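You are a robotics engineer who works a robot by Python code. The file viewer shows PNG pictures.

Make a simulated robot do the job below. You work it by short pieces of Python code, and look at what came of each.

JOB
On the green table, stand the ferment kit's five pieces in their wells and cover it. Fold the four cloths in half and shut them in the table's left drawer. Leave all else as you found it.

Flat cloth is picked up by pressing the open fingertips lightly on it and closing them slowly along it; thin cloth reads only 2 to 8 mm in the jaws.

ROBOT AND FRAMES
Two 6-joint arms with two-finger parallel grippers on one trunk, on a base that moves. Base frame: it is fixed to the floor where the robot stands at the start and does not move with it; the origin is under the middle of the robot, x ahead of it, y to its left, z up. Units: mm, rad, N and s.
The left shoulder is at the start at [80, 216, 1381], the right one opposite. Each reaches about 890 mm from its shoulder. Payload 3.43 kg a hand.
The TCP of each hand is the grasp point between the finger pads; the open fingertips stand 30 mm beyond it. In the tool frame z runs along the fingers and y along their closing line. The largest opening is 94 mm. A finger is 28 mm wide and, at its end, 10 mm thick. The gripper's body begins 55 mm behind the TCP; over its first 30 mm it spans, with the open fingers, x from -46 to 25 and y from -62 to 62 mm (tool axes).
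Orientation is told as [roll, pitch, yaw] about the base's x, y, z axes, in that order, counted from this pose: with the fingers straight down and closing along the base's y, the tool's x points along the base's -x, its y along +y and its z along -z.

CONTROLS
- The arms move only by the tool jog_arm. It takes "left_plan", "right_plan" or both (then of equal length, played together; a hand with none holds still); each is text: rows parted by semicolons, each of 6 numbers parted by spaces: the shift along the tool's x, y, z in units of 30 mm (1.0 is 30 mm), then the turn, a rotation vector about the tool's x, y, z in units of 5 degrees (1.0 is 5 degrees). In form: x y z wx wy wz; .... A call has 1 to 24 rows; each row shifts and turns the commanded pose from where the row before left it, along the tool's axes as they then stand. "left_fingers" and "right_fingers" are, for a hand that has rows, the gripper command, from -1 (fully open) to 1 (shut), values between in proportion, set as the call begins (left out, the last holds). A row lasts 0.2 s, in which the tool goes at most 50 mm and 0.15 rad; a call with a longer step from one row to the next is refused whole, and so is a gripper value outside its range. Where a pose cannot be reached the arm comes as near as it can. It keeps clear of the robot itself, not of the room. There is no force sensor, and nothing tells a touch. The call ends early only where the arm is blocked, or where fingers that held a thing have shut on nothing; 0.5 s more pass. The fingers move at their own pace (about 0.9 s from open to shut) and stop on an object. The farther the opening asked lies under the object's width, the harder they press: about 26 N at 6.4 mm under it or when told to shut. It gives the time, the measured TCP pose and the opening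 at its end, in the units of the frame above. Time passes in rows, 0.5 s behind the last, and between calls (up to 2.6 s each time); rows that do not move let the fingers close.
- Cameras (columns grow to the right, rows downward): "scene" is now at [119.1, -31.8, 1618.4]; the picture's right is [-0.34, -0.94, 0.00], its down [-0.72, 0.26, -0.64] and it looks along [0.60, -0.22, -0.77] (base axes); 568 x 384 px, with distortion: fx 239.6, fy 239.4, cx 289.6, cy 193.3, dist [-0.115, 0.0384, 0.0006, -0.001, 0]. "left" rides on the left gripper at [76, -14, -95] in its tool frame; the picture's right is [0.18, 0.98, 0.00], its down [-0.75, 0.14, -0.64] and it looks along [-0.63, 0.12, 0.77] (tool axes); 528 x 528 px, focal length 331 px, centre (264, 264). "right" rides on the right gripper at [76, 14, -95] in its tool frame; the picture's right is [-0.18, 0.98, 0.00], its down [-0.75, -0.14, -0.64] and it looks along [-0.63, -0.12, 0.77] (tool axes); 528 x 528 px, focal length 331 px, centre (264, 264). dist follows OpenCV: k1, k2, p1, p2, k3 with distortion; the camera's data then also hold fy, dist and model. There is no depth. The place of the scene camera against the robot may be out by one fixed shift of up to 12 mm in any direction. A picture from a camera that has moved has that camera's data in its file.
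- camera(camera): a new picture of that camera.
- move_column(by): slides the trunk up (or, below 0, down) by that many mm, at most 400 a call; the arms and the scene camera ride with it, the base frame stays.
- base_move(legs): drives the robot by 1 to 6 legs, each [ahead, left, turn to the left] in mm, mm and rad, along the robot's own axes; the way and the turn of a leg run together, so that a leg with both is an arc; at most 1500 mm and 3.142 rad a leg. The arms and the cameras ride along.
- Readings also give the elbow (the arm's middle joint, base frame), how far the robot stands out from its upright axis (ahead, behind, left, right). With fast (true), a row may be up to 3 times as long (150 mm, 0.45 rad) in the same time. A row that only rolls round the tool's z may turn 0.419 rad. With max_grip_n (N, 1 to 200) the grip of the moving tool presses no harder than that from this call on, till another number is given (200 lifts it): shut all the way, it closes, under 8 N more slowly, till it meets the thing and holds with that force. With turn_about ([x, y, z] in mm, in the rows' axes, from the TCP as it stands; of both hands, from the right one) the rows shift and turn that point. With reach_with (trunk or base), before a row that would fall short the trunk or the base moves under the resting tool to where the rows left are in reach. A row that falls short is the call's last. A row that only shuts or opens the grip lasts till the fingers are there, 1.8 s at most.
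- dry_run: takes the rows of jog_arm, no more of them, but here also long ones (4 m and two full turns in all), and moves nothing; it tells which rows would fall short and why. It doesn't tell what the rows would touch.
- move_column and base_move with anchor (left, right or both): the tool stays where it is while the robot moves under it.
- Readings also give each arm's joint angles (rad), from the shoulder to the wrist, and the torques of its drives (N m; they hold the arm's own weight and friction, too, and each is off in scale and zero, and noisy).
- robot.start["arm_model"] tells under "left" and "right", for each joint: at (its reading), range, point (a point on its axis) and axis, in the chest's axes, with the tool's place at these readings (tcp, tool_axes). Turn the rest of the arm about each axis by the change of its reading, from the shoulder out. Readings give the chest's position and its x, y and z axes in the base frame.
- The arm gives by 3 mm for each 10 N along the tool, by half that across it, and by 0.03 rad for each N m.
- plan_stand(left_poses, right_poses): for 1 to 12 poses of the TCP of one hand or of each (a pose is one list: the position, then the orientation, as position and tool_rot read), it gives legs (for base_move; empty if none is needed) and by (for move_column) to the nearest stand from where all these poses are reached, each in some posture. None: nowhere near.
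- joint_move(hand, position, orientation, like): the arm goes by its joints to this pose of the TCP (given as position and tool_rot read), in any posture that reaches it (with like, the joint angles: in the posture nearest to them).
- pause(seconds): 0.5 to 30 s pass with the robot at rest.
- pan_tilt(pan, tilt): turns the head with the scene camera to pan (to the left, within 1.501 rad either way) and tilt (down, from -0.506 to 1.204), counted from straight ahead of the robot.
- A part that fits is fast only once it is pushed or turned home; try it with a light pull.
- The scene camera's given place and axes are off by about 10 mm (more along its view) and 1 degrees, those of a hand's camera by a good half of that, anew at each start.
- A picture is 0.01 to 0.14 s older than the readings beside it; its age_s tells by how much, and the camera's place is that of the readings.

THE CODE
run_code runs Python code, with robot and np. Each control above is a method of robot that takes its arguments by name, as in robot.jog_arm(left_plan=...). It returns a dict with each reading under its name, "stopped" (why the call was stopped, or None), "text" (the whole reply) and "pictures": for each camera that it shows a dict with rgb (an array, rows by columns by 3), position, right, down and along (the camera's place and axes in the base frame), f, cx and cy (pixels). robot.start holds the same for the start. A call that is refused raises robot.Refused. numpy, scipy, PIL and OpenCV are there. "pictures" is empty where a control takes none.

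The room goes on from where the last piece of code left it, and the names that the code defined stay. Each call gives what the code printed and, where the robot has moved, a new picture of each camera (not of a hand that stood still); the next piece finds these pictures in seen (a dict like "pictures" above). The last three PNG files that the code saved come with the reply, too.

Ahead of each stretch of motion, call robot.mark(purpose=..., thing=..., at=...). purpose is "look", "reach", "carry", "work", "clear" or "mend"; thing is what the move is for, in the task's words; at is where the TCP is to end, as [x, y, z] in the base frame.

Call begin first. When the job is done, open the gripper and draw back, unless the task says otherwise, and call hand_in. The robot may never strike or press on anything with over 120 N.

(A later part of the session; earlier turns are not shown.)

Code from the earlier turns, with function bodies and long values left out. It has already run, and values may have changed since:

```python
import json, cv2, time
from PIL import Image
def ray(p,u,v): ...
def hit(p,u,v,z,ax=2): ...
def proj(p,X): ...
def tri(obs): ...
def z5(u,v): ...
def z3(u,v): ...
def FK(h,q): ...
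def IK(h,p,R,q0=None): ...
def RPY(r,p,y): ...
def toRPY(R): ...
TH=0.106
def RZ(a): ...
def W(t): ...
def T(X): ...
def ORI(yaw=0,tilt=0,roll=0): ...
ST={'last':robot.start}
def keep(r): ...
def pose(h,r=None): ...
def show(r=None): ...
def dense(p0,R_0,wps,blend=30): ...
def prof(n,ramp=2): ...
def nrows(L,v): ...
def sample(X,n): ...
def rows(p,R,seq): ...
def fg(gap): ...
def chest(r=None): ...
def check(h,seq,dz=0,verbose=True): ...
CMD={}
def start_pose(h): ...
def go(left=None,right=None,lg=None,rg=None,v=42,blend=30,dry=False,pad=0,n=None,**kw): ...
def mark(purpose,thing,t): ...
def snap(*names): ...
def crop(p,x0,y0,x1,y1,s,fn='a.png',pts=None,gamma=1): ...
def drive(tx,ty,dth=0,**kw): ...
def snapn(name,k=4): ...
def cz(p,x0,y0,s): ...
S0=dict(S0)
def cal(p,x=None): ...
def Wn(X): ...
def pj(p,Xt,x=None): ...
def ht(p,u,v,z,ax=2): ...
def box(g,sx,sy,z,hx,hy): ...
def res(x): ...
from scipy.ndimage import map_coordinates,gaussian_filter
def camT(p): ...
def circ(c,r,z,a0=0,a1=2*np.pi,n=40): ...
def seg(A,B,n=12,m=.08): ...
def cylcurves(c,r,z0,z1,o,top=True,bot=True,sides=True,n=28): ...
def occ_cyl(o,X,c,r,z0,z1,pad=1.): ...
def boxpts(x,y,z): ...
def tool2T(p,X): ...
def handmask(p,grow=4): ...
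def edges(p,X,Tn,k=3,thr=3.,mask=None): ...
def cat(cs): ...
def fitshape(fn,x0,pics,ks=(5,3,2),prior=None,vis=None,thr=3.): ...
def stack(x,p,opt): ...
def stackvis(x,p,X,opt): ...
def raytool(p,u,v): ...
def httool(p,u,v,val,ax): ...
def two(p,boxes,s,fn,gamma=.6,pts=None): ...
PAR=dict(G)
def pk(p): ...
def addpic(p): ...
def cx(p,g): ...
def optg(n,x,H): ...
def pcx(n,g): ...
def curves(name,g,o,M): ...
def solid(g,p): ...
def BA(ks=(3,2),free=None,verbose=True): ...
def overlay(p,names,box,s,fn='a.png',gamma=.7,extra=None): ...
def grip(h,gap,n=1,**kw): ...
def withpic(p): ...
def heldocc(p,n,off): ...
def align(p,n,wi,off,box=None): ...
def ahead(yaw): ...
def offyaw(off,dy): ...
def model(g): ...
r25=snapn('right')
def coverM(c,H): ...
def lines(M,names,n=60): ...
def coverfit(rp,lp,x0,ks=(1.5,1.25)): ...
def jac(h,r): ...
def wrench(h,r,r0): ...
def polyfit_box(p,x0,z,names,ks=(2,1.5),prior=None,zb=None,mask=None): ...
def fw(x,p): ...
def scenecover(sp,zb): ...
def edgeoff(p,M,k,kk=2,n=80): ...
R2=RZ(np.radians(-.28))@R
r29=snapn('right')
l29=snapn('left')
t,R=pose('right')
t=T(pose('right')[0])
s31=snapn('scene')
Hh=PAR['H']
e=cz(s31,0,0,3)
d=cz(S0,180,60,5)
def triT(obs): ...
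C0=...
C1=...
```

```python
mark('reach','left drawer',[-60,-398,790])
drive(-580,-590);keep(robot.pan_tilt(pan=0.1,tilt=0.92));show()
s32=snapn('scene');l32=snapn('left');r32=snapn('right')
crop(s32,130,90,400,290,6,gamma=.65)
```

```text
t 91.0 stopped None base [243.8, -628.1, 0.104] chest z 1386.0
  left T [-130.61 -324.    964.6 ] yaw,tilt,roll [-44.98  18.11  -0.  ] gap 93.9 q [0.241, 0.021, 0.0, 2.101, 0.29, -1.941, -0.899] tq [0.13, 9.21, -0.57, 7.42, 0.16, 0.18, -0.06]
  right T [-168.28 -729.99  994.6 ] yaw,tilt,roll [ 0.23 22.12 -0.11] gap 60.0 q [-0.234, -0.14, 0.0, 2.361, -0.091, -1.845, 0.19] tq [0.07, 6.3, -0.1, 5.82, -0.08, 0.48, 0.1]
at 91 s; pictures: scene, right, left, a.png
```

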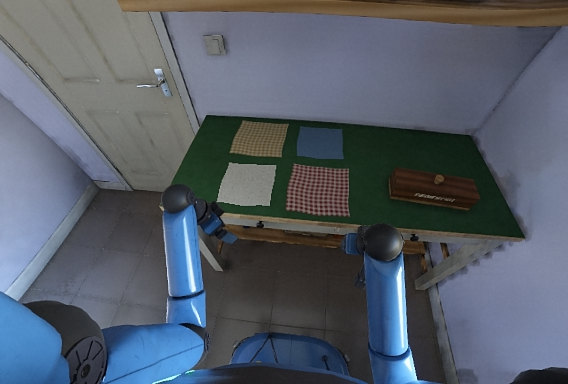

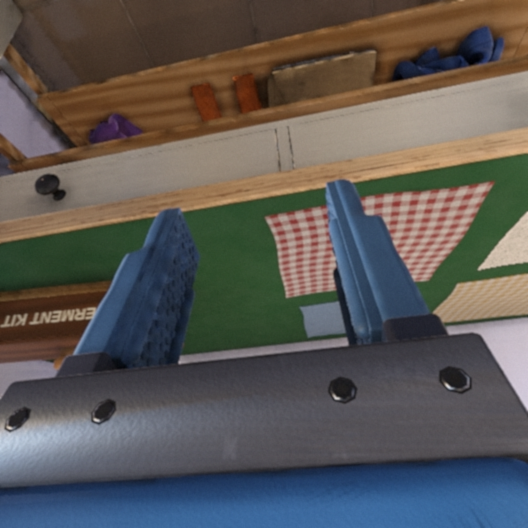

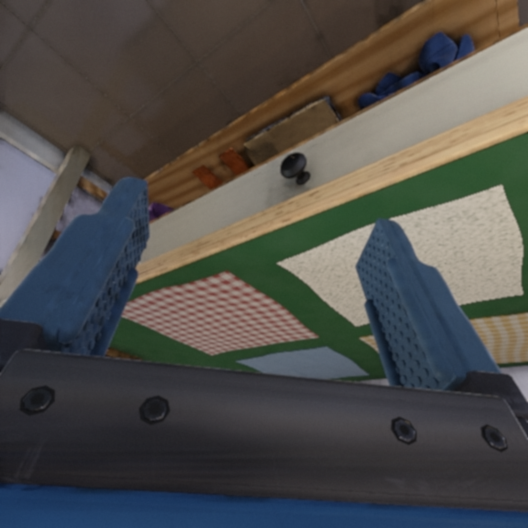

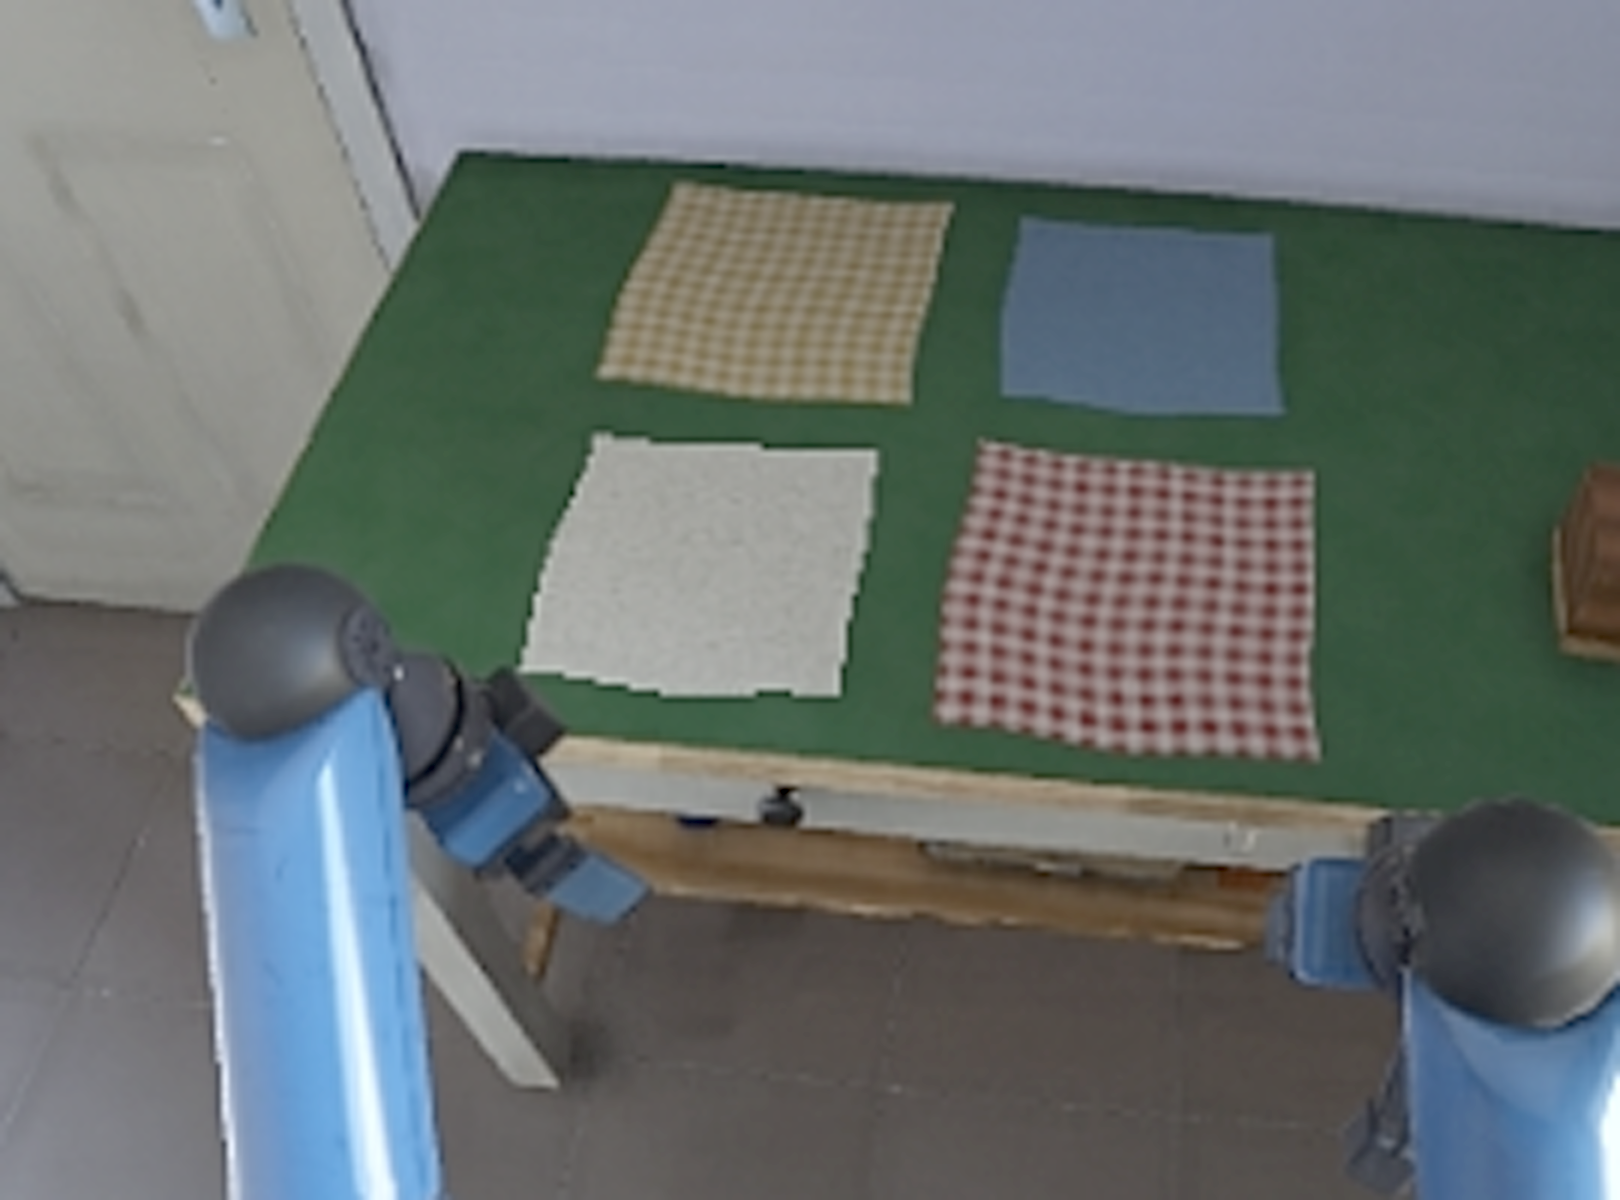

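```python
f=cz(s32,130,90,6)
crop(l32,260,130,340,210,10,'a.png',gamma=.6)
K,er=triT([(l32,293,166),f(780,808),e(541,568)]);print(K,er,triT([(l32,293,166),f(780,808)]))
print('right knob',triT([(r32,47,184),e(968,772),d(1135,443)]))
print('edge',[ht(r32,*q,Hh).round() for q in[(0,243),(260,202),(520,160)]],[ht(l32,*q,Hh).round() for q in[(150,283),(300,224),(520,136)]])
pre=np.array([K[0]-62,K[1],K[2]+58])
wp=[([-130,-370,860],ORI(-12,36)),(pre,ORI(0,45))]
sq=go(left=wp,dry=True);assert check('left',sq['left'])[0]<1.5
mark('reach','knob of the left drawer',pre)
go(left=wp,lg=62);show()
l33=snapn('left')
```

```text
[  10.61 -397.31  726.82] [1.3, 3.9, 5.1] (array([  12.24, -396.13,  728.58]), [1.3, 1.3])
right knob (array([   12.77, -1038.38,   730.27]), [2.5, 1.1, 1.7])
edge [array([    1., -1067.,   824.]), array([   5., -752.,  824.]), array([   6., -490.,  824.])] [array([   8., -613.,  824.]), array([   4., -384.,  824.]), array([  -1., -210.,  824.])]
rows 11
left worst 0.0 q end [-0.13 -0.1   0.    1.5  -0.15 -0.62  0.21] max dq 0.17171913615775813
every row is in reach
t 93.6 stopped None base [243.8, -628.1, 0.104] chest z 1386.0
  left T [ -51.24 -397.51  785.1 ] yaw,tilt,roll [ 0.   45.21 -0.  ] gap 61.9 q [-0.127, -0.101, 0.0, 1.496, -0.155, -0.614, 0.215] tq [-0.38, 7.0, -0.65, 8.26, -0.18, 0.66, -0.03]
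  right T [-168.47 -729.87  994.7 ] yaw,tilt,roll [ 0.23 22.12 -0.11] gap 60.0 q [-0.234, -0.14, 0.0, 2.361, -0.091, -1.845, 0.19] tq [-0.04, 6.45, 0.09, 5.85, -0.1, 0.52, 0.1]
at 94 s; pictures: scene, left, a.png
```

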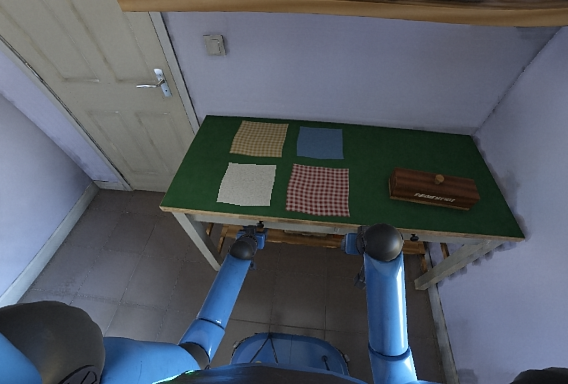

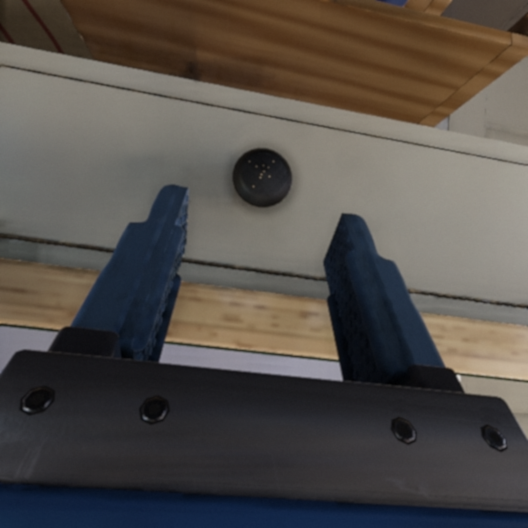

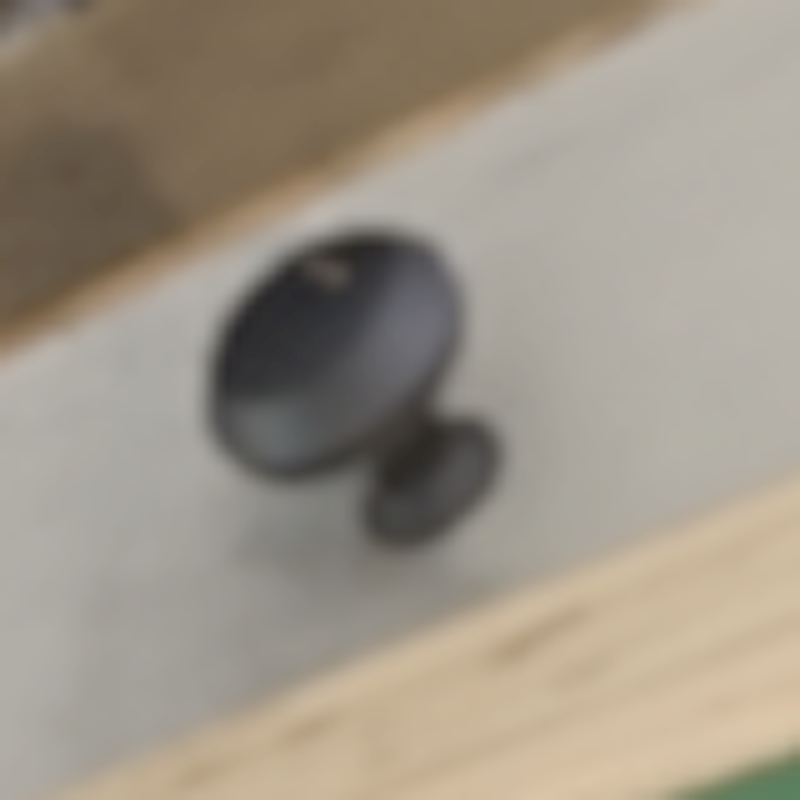

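```python
K,er=triT([(l33,262,177.5),(l32,293.6,165.3)]);print(K,er,'dia',np.linalg.norm(ht(l33,232.5,177.5,K[0],0)-ht(l33,291.5,177.5,K[0],0)))
B=ht(l32,303.4,178.2,K[2]);print('knob base',B)
print('front z',ht(l33,262,112,B[0],0),ht(l33,262,270,B[0],0),ht(l33,262,288,B[0],0),'top edge',ht(l33,262,351,Hh))
print('right side',ht(r32,288,126,B[0],0),ht(r32,294,168,B[0],0))
Rk=ORI(0,45);zt=(RZ(-TH)@Rk)[:,2]
g=K-zt*17
tip=g+zt*30;print('grip',g,'tip reaches x',tip[0]+14*.707)
```

```text
[  11.68 -396.24  726.97] [0.4, 0.4] dia 33.84282447477101
knob base [  34.55 -395.97  726.97]
front z [  34.55 -400.26  675.93] [  34.55 -387.12  777.81] [  34.55 -385.68  788.97] top edge [  12.08 -384.08  823.52]
right side [  34.55 -710.08  677.71] [  34.55 -710.1   754.72]
grip [  -0.35 -396.24  738.99] tip reaches x 30.765487097178248
at 94 s; pictures: none, as the robot has not moved
```

```python
Rk=ORI(0,50);zt=(RZ(-TH)@Rk)[:,2];g=K-zt*19
print(g,(g+zt*30)[0]+14*np.cos(np.radians(50)))
mark('reach','knob of the left drawer',g)
go(left=[(g,Rk)],v=24)
grip('left',0,max_grip_n=200);show()
rg0=ST['last'];assert 28<rg0['left_finger_gap']<36
wp=[(g+[-262,0,0],Rk)];sq=go(left=wp,dry=True,v=26);assert check('left',sq['left'])[0]<1.5
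mark('work','left drawer',g+[-262,0,0])
go(left=wp,v=26);show()
l34=snapn('left');s34=snapn('scene');r34=snapn('right')
crop(s34,130,140,400,340,6,gamma=.65)
```

```text
[  -2.88 -396.24  739.18] 29.100614351673435
t 96.3 stopped None base [243.8, -628.1, 0.104] chest z 1386.0
  left T [  -2.93 -396.11  739.3 ] yaw,tilt,roll [ 0.23 49.68 -0.17] gap 34.2 q [-0.108, 0.075, 0.0, 1.105, -0.257, -0.323, 0.316] tq [0.76, 10.36, -0.28, 7.07, -0.39, 0.57, 0.13]
  right T [-168.49 -730.07  994.7 ] yaw,tilt,roll [ 0.23 22.12 -0.11] gap 60.0 q [-0.234, -0.14, 0.0, 2.361, -0.091, -1.845, 0.19] tq [0.05, 6.17, 0.03, 6.12, -0.1, 0.51, 0.13]
rows 13
left worst 0.0 q end [-0.44 -0.58  0.    1.62 -1.01 -0.39  1.26] max dq 0.18600910064546494
every row is in reach
t 99.2 stopped None base [243.8, -628.1, 0.104] chest z 1386.0
  left T [-260.36 -397.89  739.4 ] yaw,tilt,roll [ 0.34 50.31 -0.29] gap 34.2 q [-0.433, -0.574, 0.0, 1.62, -1.014, -0.387, 1.267] tq [2.7, -7.2, -0.3, 5.57, -0.62, -1.89, -0.15]
  right T [-167.96 -730.73  994.4 ] yaw,tilt,roll [ 0.23 22.   -0.  ] gap 60.0 q [-0.232, -0.14, 0.0, 2.361, -0.091, -1.845, 0.19] tq [-0.25, 5.55, -0.05, 5.81, -0.14, 0.55, 0.11]
at 99 s; pictures: scene, left, a.png
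```

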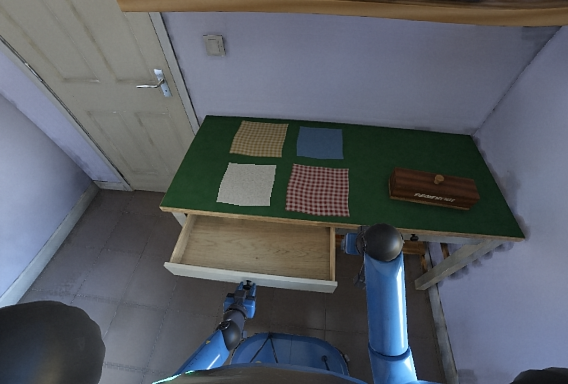

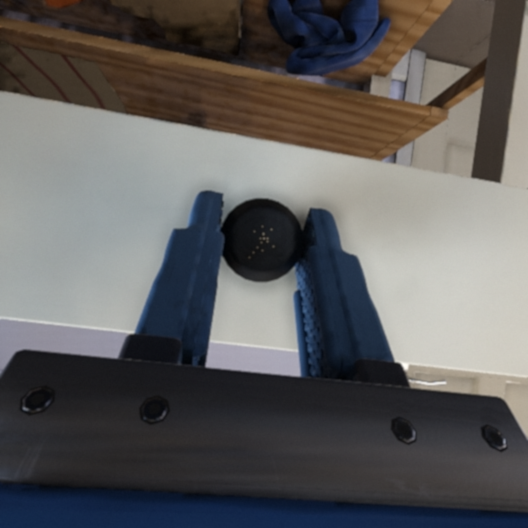

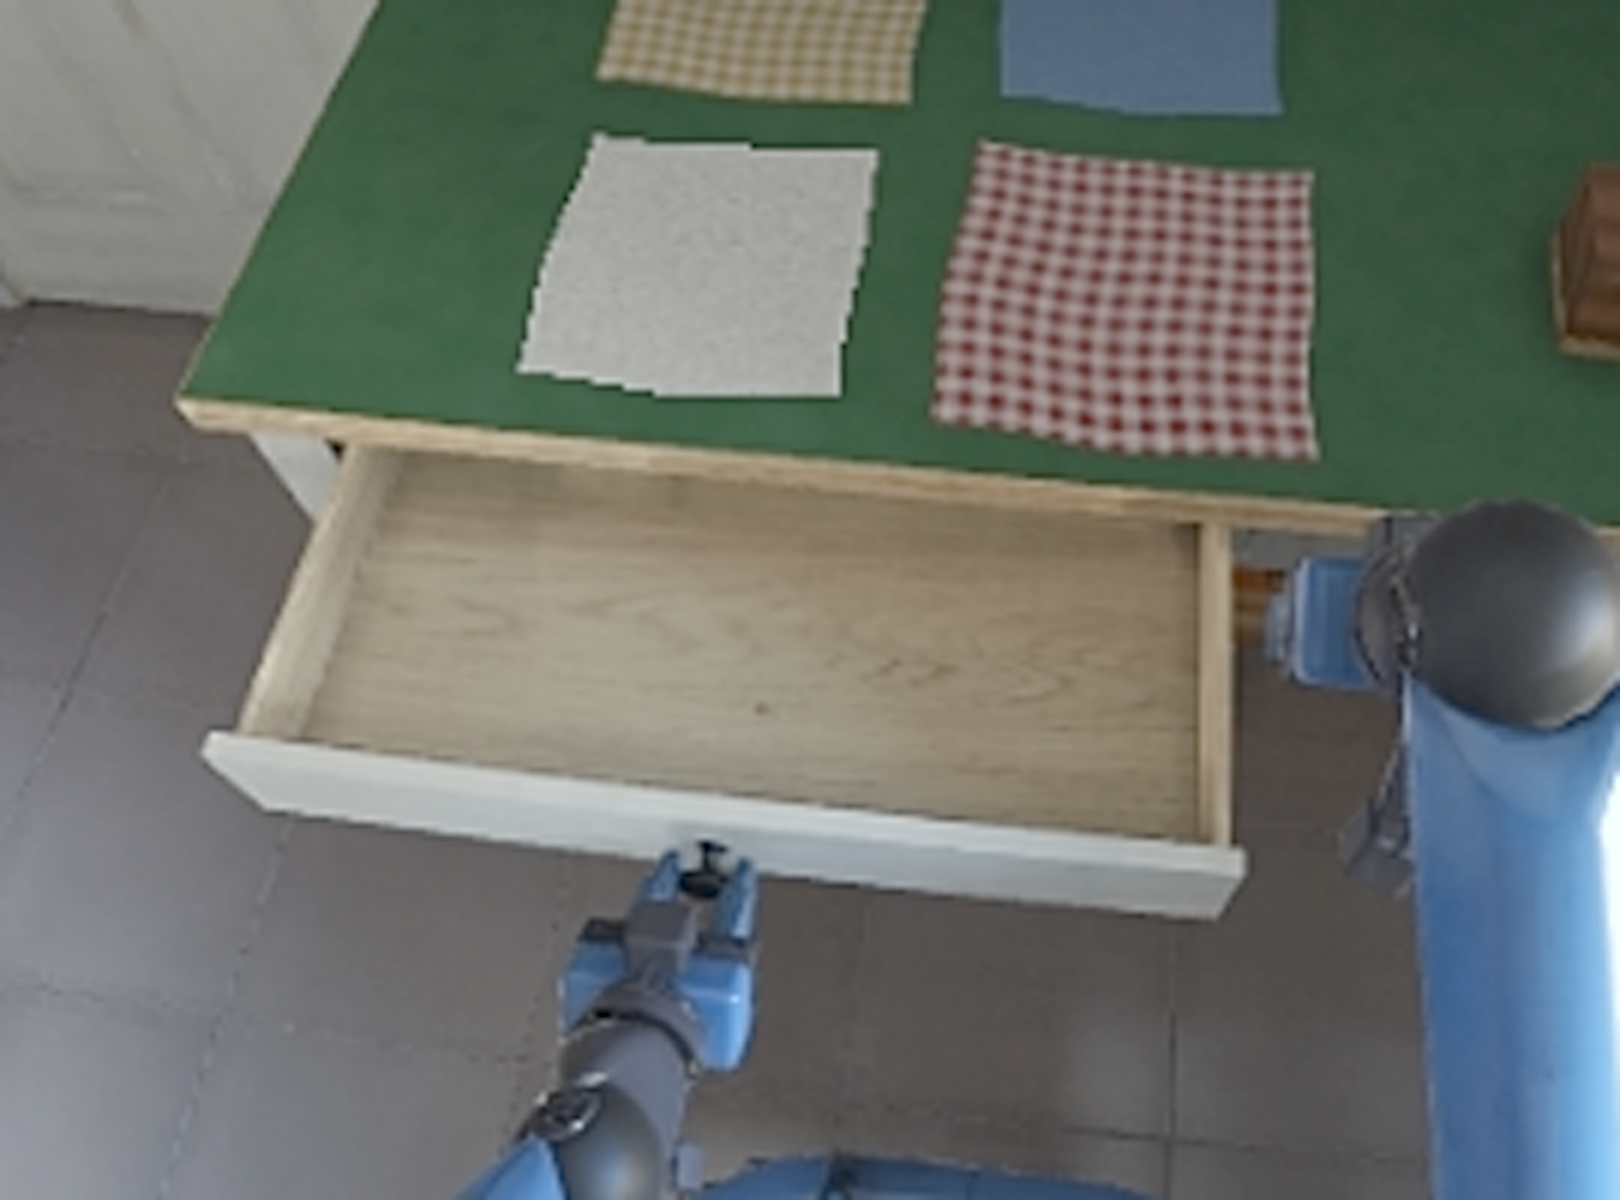

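```python
f=cz(s34,130,140,6)
print('front top',[ht(*f(*q),778).round() for q in[(212,733),(202,755),(1243,850),(1246,873)]])
for z in (760,770): print('sides',z,[ht(*f(*q),z).round() for q in[(238,733),(258,735),(345,447),(362,447),(1215,845),(1230,846),(1212,524),(1230,526)]])
for z in (685,695,705): print('floor',z,[ht(*f(*q),z).round() for q in[(300,738),(398,450),(1198,843),(1197,523)]])
print('right cam',[ht(r34,*q,778).round() for q in []]);crop(r34,0,0,528,360,3,'b.png',gamma=.7)
def outline(p,z,seed,rect=(-20,640,-900,-100),res=1.):
    "top view of the table plane"
    xs=np.arange(rect[1],rect[0],-res);ys=np.arange(rect[3],rect[2],-res);X,Y=np.meshgrid(xs,ys,indexing='ij')
    U=pj(p,np.c_[X.ravel(),Y.ravel(),np.full(X.size,z)]).astype(np.float32)
    return cv2.remap(p['rgb'],U[:,0].reshape(X.shape),U[:,1].reshape(X.shape),cv2.INTER_CUBIC)
def topview(p,z,rect,res=.5,fn='a.png',gamma=.7,step=50):
    im=outline(p,z,None,rect,res);im=np.ascontiguousarray((255*(im/255.)**gamma).astype(np.uint8))
    for x in range(int(np.ceil(rect[0]/step))*step,rect[1],step):
        v=int((rect[1]-x)/res);cv2.putText(im,str(x),(2,v+4),0,.45,(255,255,0),1)
        for y in range(int(np.ceil(rect[2]/step))*step,rect[3],step): cv2.drawMarker(im,(int((rect[3]-y)/res),v),(255,255,0),0,7)
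    for y in range(int(np.ceil(rect[2]/step))*step,rect[3],step): cv2.putText(im,str(y),(int((rect[3]-y)/res)-22,12),0,.45,(255,255,0),1)
    Image.fromarray(im).save(fn)
topview(s34,Hh+2,(-20,620,-820,-140),.6)
print('red corners',[ht(r32,*q,Hh+2).round() for q in[(265,216),(495,181),(286,297)]],[ht(l32,*q,Hh+2).round() for q in[(228,272),(319,338),(212,354)]])
print('white corners',[ht(l32,*q,Hh+2).round() for q in[(277,263),(503,184),(355,326),(524,296)]])
c,C=chest()
for cz_,bx in ((1426,-440),):
  for h,y,yaw in(('left',-536,-90),('right',-716,90)):
    for P in ([160,y,853],[160,y,975],[60,y,975],[-30,y,850],[-140,y,722]):
        base=W([bx,-600,cz_]);q,e_=IK(h,RZ(-TH)@(W(P)-base),RZ(-TH)@ORI(yaw,0),[0,.2,0,1.6,0,-1.8,1.5*(-1)]);print(h,P,q,round(e_,1))
```

```text
front top [array([-209.,  -87.,  778.]), array([-223.,  -86.,  778.]), array([-205., -711.,  778.]), array([-218., -712.,  778.])]
sides 760 [array([-202.,  -93.,  760.]), array([-201., -106.,  760.]), array([  8., -88., 760.]), array([  10., -101.,  760.]), array([-198., -697.,  760.]), array([-198., -706.,  760.]), array([  17., -692.,  760.]), array([  17., -704.,  760.])]
sides 770 [array([-204.,  -98.,  770.]), array([-204., -112.,  770.]), array([  3., -94., 770.]), array([   4., -106.,  770.]), array([-201., -695.,  770.]), array([-201., -704.,  770.]), array([  12., -691.,  770.]), array([  11., -703.,  770.])]
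floor 685 [array([-177.,  -95.,  685.]), array([ 52., -88., 685.]), array([-175., -697.,  685.]), array([  58., -692.,  685.])]
floor 695 [array([-180., -100.,  695.]), array([ 46., -94., 695.]), array([-178., -696.,  695.]), array([  53., -691.,  695.])]
floor 705 [array([-183., -106.,  705.]), array([ 41., -99., 705.]), array([-181., -694.,  705.]), array([  47., -689.,  705.])]
right cam []
red corners [array([  28., -750.,  826.]), array([  31., -504.,  826.]), array([ 274., -755.,  826.])] [array([  36., -501.,  826.]), array([ 289., -508.,  826.]), array([ 277., -748.,  826.])]
white corners [array([  49., -439.,  826.]), array([  40., -223.,  826.]), array([ 265., -434.,  826.]), array([ 266., -216.,  826.])]
left [160, -536, 853] [-0.28  0.6   0.    0.8  -0.   -1.4  -1.29] 0.0
left [160, -536, 975] [-0.28  0.56  0.    1.25 -0.   -1.81 -1.29] 0.0
left [60, -536, 975] [-0.35  0.29  0.    1.68  0.   -1.97 -1.22] 0.0
left [-30, -536, 850] [-0.43  0.02  0.    1.64  0.   -1.66 -1.14] 0.0
left [-140, -536, 722] [-0.6  -0.16  0.    1.41  0.   -1.25 -0.97] 0.0
right [160, -716, 853] [-0.19  0.54  0.    0.9   0.   -1.44 -1.38] 0.0
right [160, -716, 975] [-0.19  0.52  0.    1.32  0.   -1.84 -1.38] 0.0
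right [60, -716, 975] [-0.23  0.25  0.    1.74  0.   -1.99 -1.34] 0.0
right [-30, -716, 850] [-0.29 -0.03  0.    1.7   0.   -1.66 -1.28] 0.0
right [-140, -716, 722] [-0.42 -0.23  0.    1.47  0.   -1.24 -1.15] 0.0
at 99 s; pictures: b.png, a.png
```

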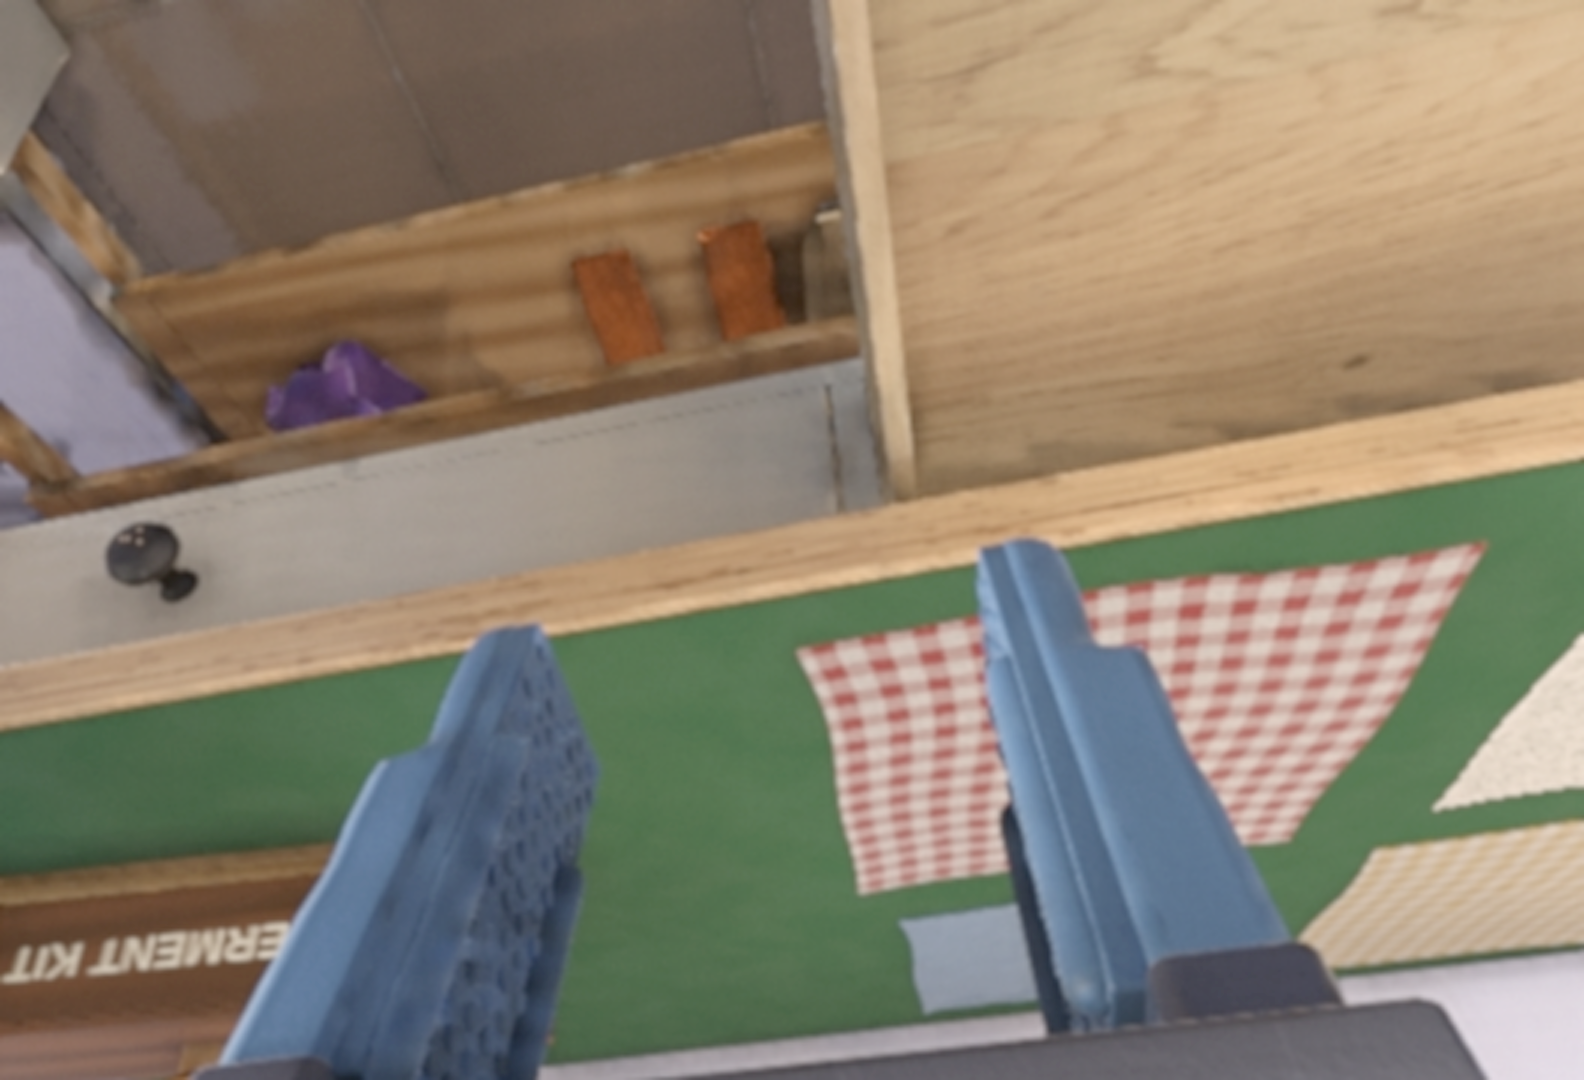

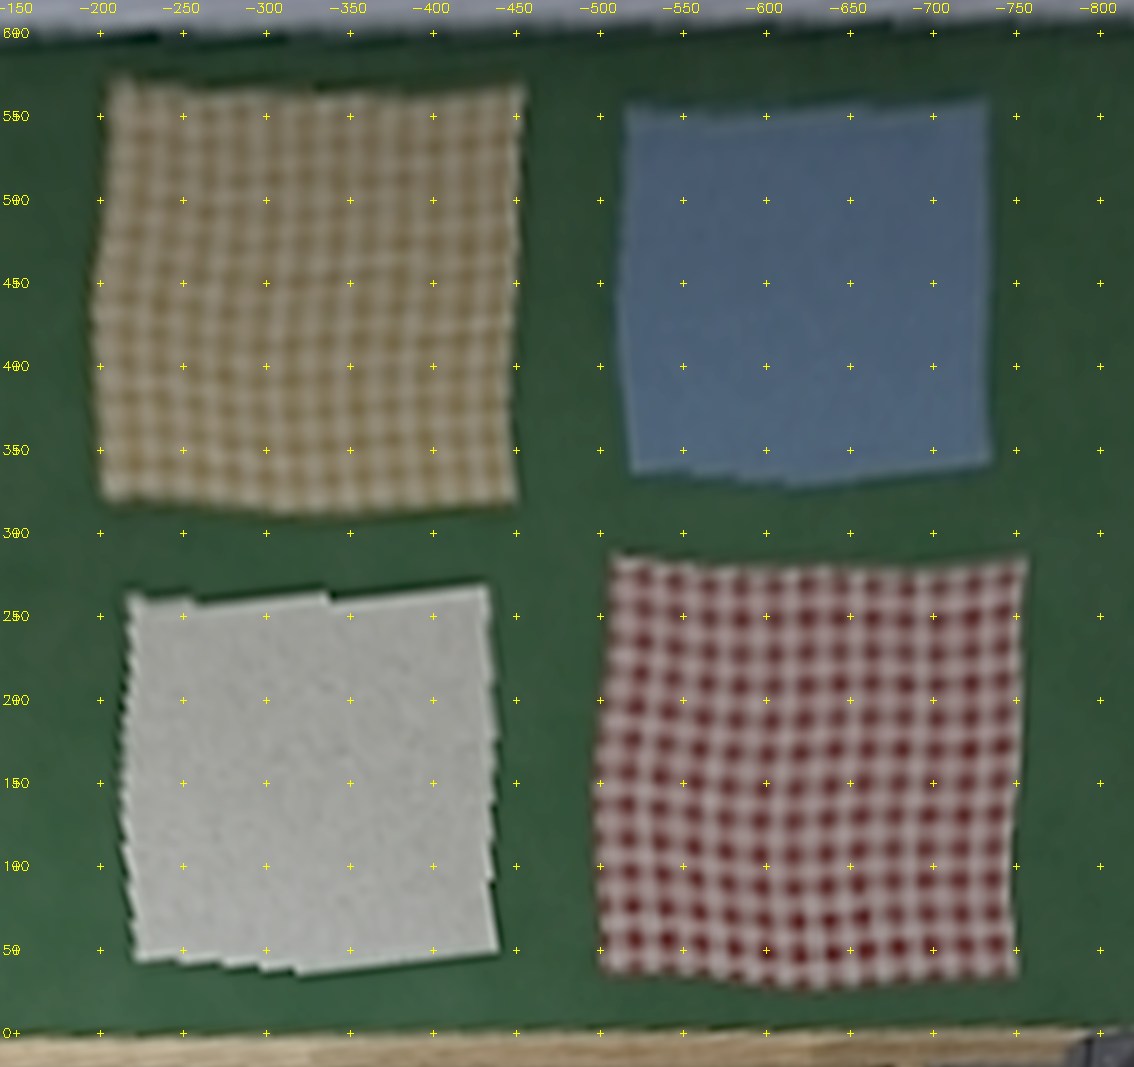

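```python
CM={}
_go=go
def cmdpose(h): return CM.get(h) or pose(h)
def start_pose(h):
    "commanded pose where the arm is loaded, else the measured one"
    return CM[h] if h in CM else pose(h)
CM['left']=CMD['left']
RL=ORI(-90,0);RR=ORI(90,0)
mark('clear','knob of the left drawer',[-295,-398,768])
grip('left',48);CM.pop('left');show()
t=T(pose('left')[0])
Lw=[(t+[-26,0,26],None),([-262,-410,850],ORI(-20,26)),([-120,-480,900],ORI(-65,6)),([20,-536,890],RL)]
Rw=[([-150,-730,975],ORI(20,18)),([-70,-724,925],ORI(65,5)),([20,-716,890],RR)]
sq=go(left=Lw,right=Rw,dry=True,v=44)
```

```text
t 100.2 stopped None base [243.8, -628.1, 0.104] chest z 1386.0
  left T [-264.83 -395.5   737.7 ] yaw,tilt,roll [ 0.34 50.31 -0.23] gap 48.3 q [-0.433, -0.581, 0.0, 1.616, -1.035, -0.384, 1.292] tq [-0.37, -1.54, -0.41, 7.06, -0.38, 0.22, -0.07]
  right T [-168.3  -730.19  994.5 ] yaw,tilt,roll [ 0.23 22.   -0.11] gap 60.0 q [-0.234, -0.14, 0.0, 2.361, -0.091, -1.845, 0.19] tq [-0.1, 6.73, 0.08, 6.11, -0.06, 0.51, 0.05]
rows 18
left worst 0.0 q end [-0.33  0.58  0.    1.08  0.   -1.66 -1.24] max dq 0.5692578638171887
right worst 0.0 q end [-0.14  0.5   0.    1.22 -0.   -1.72 -1.43] max dq 0.12520577843686476
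every row is in reach
at 100 s; pictures: scene, left
```

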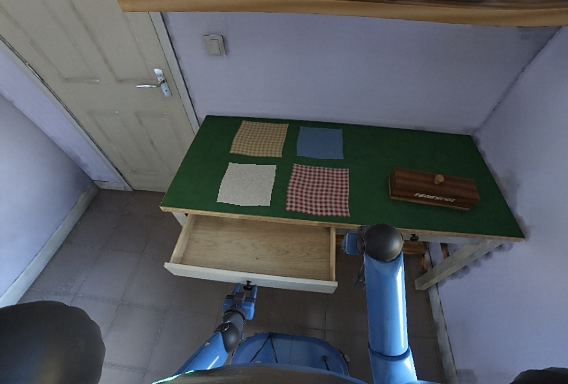

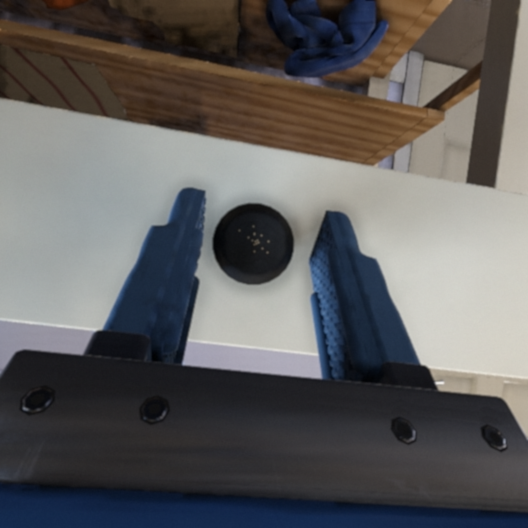

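```python
Lw=[(t+[-16,0,34],ORI(0,38)),([-255,-410,850],ORI(-20,22)),([-120,-480,895],ORI(-65,6)),([20,-536,885],RL)]
Rw=[([-150,-730,975],ORI(20,18)),([-70,-724,925],ORI(65,5)),([20,-716,885],RR)]
sq=go(left=Lw,right=Rw,dry=True,v=44);assert all(check(h,sq[h])[0]<1.5 for h in sq)
mark('reach','red checked cloth',[160,-536,925])
go(left=Lw,right=Rw,v=44,lg=46,rg=46)
keep(robot.move_column(by=40))
bx,by=T([*ST['last']['robot x, y, heading'][:2],0])[:2];print(bx,by)
keep(robot.base_move(legs=[[138.,0.,0.]]));show()
l35=snapn('left');r35=snapn('right');s35=snapn('scene')
```

```text
rows 17
left worst 0.0 q end [-0.33  0.58  0.    1.06  0.   -1.64 -1.24] max dq 0.3611327789452916
right worst 0.0 q end [-0.14  0.5   0.    1.21 -0.   -1.7  -1.43] max dq 0.13668860298381746
every row is in reach
-581.1742869556609 -573.831593920707
t 107.7 stopped None base [381.7, -614.6, 0.104] chest z 1425.9
  left T [ 155.62 -537.38  923.  ] yaw,tilt,roll [-90.07  -0.11  -0.17] gap 45.2 q [-0.333, 0.585, 0.0, 1.056, 0.0, -1.641, -1.241] tq [-0.36, 19.06, -0.47, 7.24, -0.09, -0.09, -0.06]
  right T [ 156.13 -715.94  924.6 ] yaw,tilt,roll [89.95  0.29  0.11] gap 46.0 q [-0.138, 0.496, 0.0, 1.21, 0.005, -1.705, -1.429] tq [-0.05, 18.34, -0.16, 6.18, -0.05, 0.03, 0.09]
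at 108 s; pictures: scene, right, left
```

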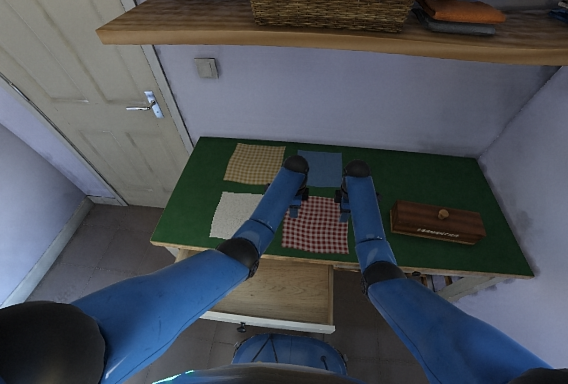

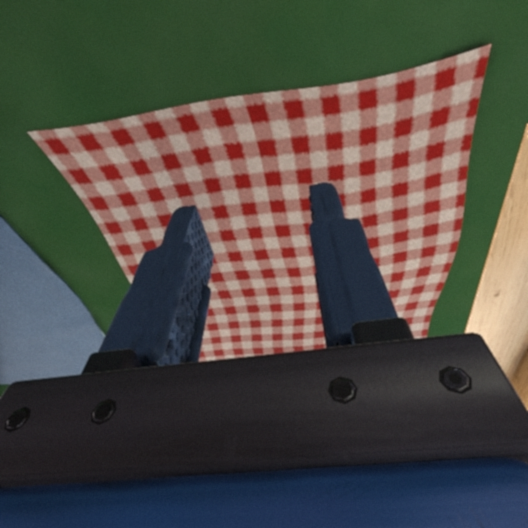

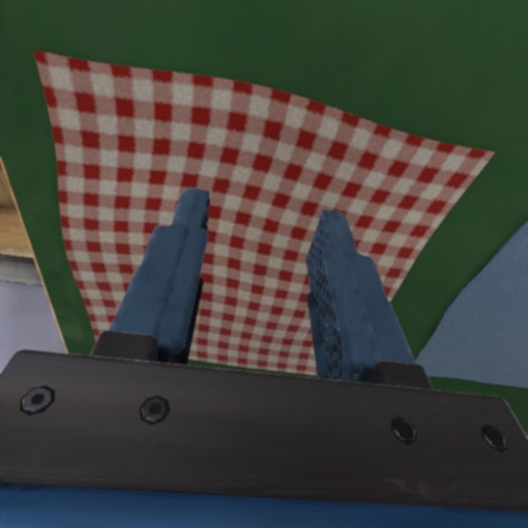

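```python
for z in (824,828): print(z,'R',[ht(r35,*q,z)[:2] for q in[(27,132),(492,43)]],'L',[ht(l35,*q,z)[:2] for q in[(33,51),(495,152)]])
rect=(0,320,-790,-470)
A_=outline(r35,825,None,rect,.5);B_=outline(l35,825,None,rect,.5)
topview(r35,825,rect,.4,'a.png');topview(l35,825,rect,.4,'b.png')
def mk(p,z):
    q=dict(p);q['rgb']=np.dstack([255*(1-handmask(p,6))]*3).astype(np.uint8);return outline(q,z,None,rect,1.)[...,0]>250
for z in np.arange(821,832,1.):
    a_=outline(r35,z,None,rect,1.)[...,1].astype(float);b_=outline(l35,z,None,rect,1.)[...,1].astype(float);m=mk(r35,z)&mk(l35,z)
    a_-=gaussian_filter(a_,8);b_-=gaussian_filter(b_,8);out=[]
    for (i0,i1,j0,j1) in((140,180,90,230),(45,90,70,250),(235,280,70,250)):
        mm=m[i0:i1,j0:j1];out.append((int(mm.sum()),round(np.corrcoef(a_[i0:i1,j0:j1][mm],b_[i0:i1,j0:j1][mm])[0,1],2) if mm.sum()>50 else None))
    print(z,out)
```

```text
824 R [array([ 284.89, -756.65]), array([  32.48, -751.43])] L [array([  36.45, -502.57]), array([ 287.46, -507.05])]
828 R [array([ 281.85, -757.41]), array([  34.63, -752.31])] L [array([  38.68, -501.64]), array([ 284.38, -506.03])]
821.0 [(5600, np.float64(0.75)), (232, np.float64(0.62)), (1033, np.float64(0.64))]
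822.0 [(5600, np.float64(0.94)), (232, np.float64(0.92)), (1035, np.float64(0.86))]
823.0 [(5600, np.float64(0.98)), (233, np.float64(0.93)), (1024, np.float64(0.99))]
824.0 [(5600, np.float64(0.84)), (233, np.float64(0.7)), (1018, np.float64(0.91))]
825.0 [(5600, np.float64(0.62)), (233, np.float64(0.43)), (1007, np.float64(0.7))]
826.0 [(5600, np.float64(0.39)), (233, np.float64(0.19)), (1004, np.float64(0.48))]
827.0 [(5600, np.float64(0.17)), (233, np.float64(0.0)), (995, np.float64(0.25))]
828.0 [(5600, np.float64(0.02)), (234, np.float64(-0.07)), (992, np.float64(0.06))]
829.0 [(5600, np.float64(0.04)), (219, np.float64(-0.02)), (985, np.float64(0.03))]
830.0 [(5600, np.float64(0.22)), (202, np.float64(0.11)), (977, np.float64(0.19))]
831.0 [(5600, np.float64(0.45)), (188, np.float64(0.27)), (973, np.float64(0.4))]
at 108 s; pictures: a.png, b.png
```

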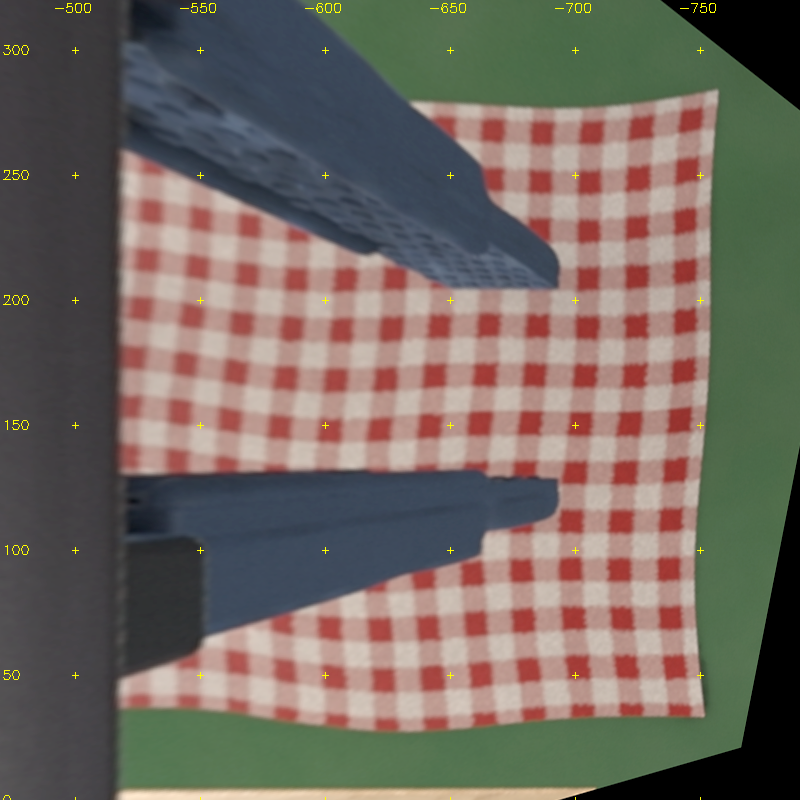

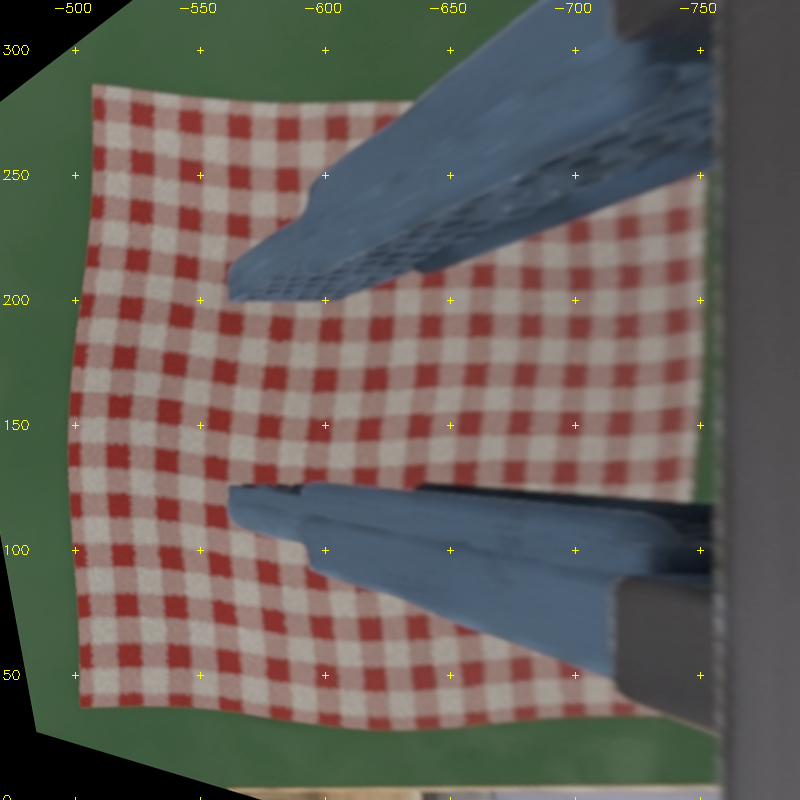

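```python
hov=ST['last']
PL=np.array([160.2,-530,851.3]);PR=np.array([155.8,-720,851.3])
mark('reach','red checked cloth',PL)
go(left=[(PL+[0,0,30],RL),(PL,RL)],right=[(PR+[0,0,30],RR),(PR,RR)],v=18,blend=10);show()
def loads(ref):
    for h in('left','right'):
        w_=wrench(h,ST['last'],ref);print(h,'F',w_[:3],'dz',round(pose(h)[0][2]-CMD[h][0][2],1),'z',pose(h)[0][2],'gap',ST['last'][h+'_finger_gap'])
loads(hov)
```

```text
t 109.4 stopped None base [381.6, -614.6, 0.104] chest z 1426.0
  left T [ 159.03 -529.9   853.8 ] yaw,tilt,roll [-90.07  -0.11   0.11] gap 45.2 q [-0.318, 0.653, 0.0, 0.709, -0.002, -1.361, -1.257] tq [-0.17, 17.6, -0.43, 6.3, -0.16, 0.02, -0.1]
  right T [ 154.8  -719.92  853.3 ] yaw,tilt,roll [89.95  0.29 -0.11] gap 46.0 q [-0.131, 0.524, 0.0, 0.932, 0.005, -1.456, -1.438] tq [0.34, 17.08, 0.01, 5.3, -0.08, -0.11, 0.07]
left F [-1.94  0.2   4.1 ] dz 2.5 z 853.8 gap 45.2
right F [-0.62  0.71  2.5 ] dz 2.0 z 853.3 gap 46.0
at 109 s; pictures: scene, right, left
```

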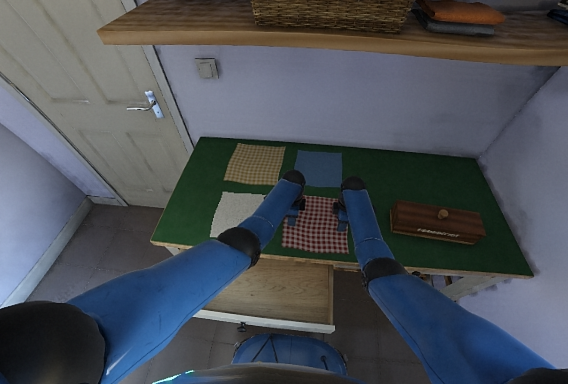

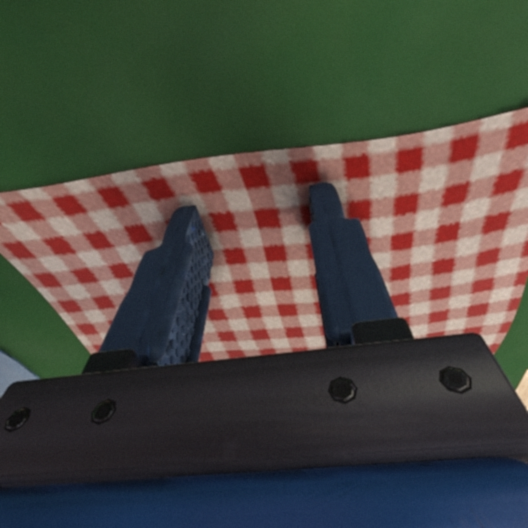

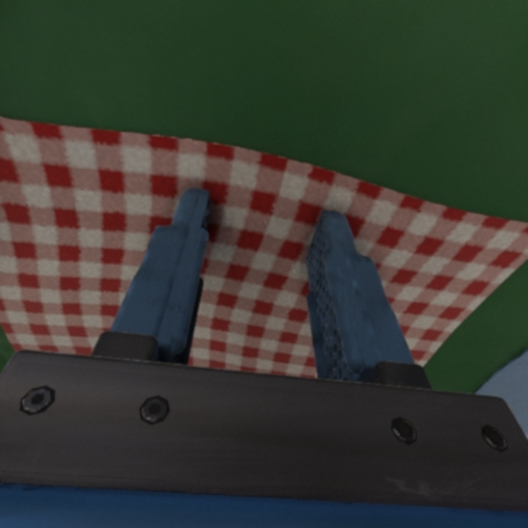

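```python
CM['left']=CMD['left'];CM['right']=CMD['right']
def grip2(gl,gr,n=1,**kw):
    z='; '.join(['0 0 0 0 0 0']*n)
    r=keep(robot.jog_arm(left_plan=z,right_plan=z,left_fingers=fg(gl),right_fingers=fg(gr),**kw))
    if r['stopped']: print('STOPPED',r['stopped'])
    return r
mark('work','red checked cloth',PL)
grip2(0,0,max_grip_n=7);show();loads(hov)
```

```text
t 113.0 stopped None base [381.7, -614.6, 0.104] chest z 1425.8
  left T [ 159.36 -530.54  853.9 ] yaw,tilt,roll [-90.07  -0.     0.17] gap 2.3 q [-0.319, 0.648, 0.0, 0.721, -0.002, -1.365, -1.257] tq [1.08, 16.8, -0.53, 5.86, -0.38, -0.35, -0.01]
  right T [ 154.49 -719.99  853.1 ] yaw,tilt,roll [89.9  -0.    0.11] gap 0.0 q [-0.133, 0.522, 0.0, 0.937, 0.0, -1.461, -1.435] tq [-0.21, 17.14, 0.07, 5.09, -0.19, 0.28, 0.14]
left F [-0.97 -2.33  3.75] dz 2.6 z 853.9 gap 2.3
right F [-3.19 -0.84  5.06] dz 1.8 z 853.1 gap 0.0
at 113 s; pictures: scene, right, left
```

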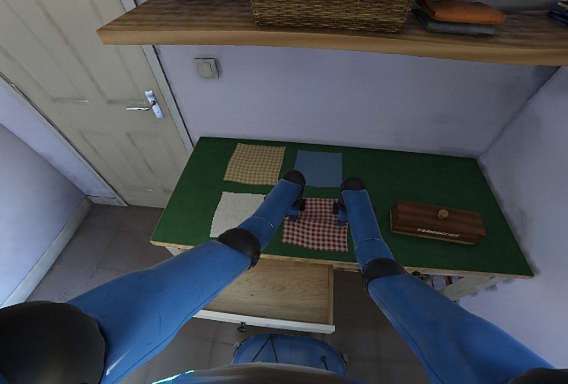

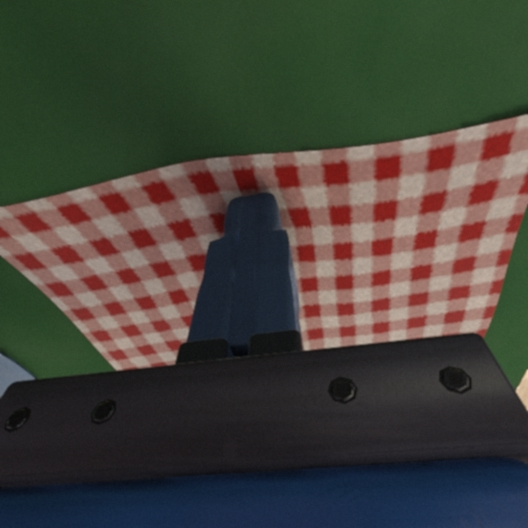

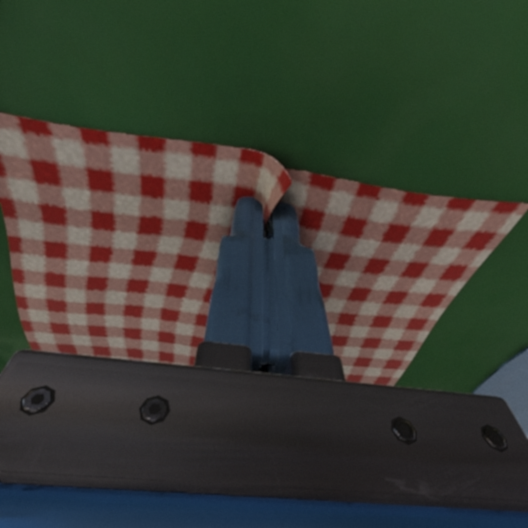

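```python
l36=snapn('left');r36=snapn('right');s36=snapn('scene')
topview(r36,823.3,rect,.4,'a.png');topview(l36,823.3,rect,.4,'b.png');topview(s36,823.3,rect,.4,'c.png')
```

```text
at 113 s; pictures: a.png, b.png, c.png
```

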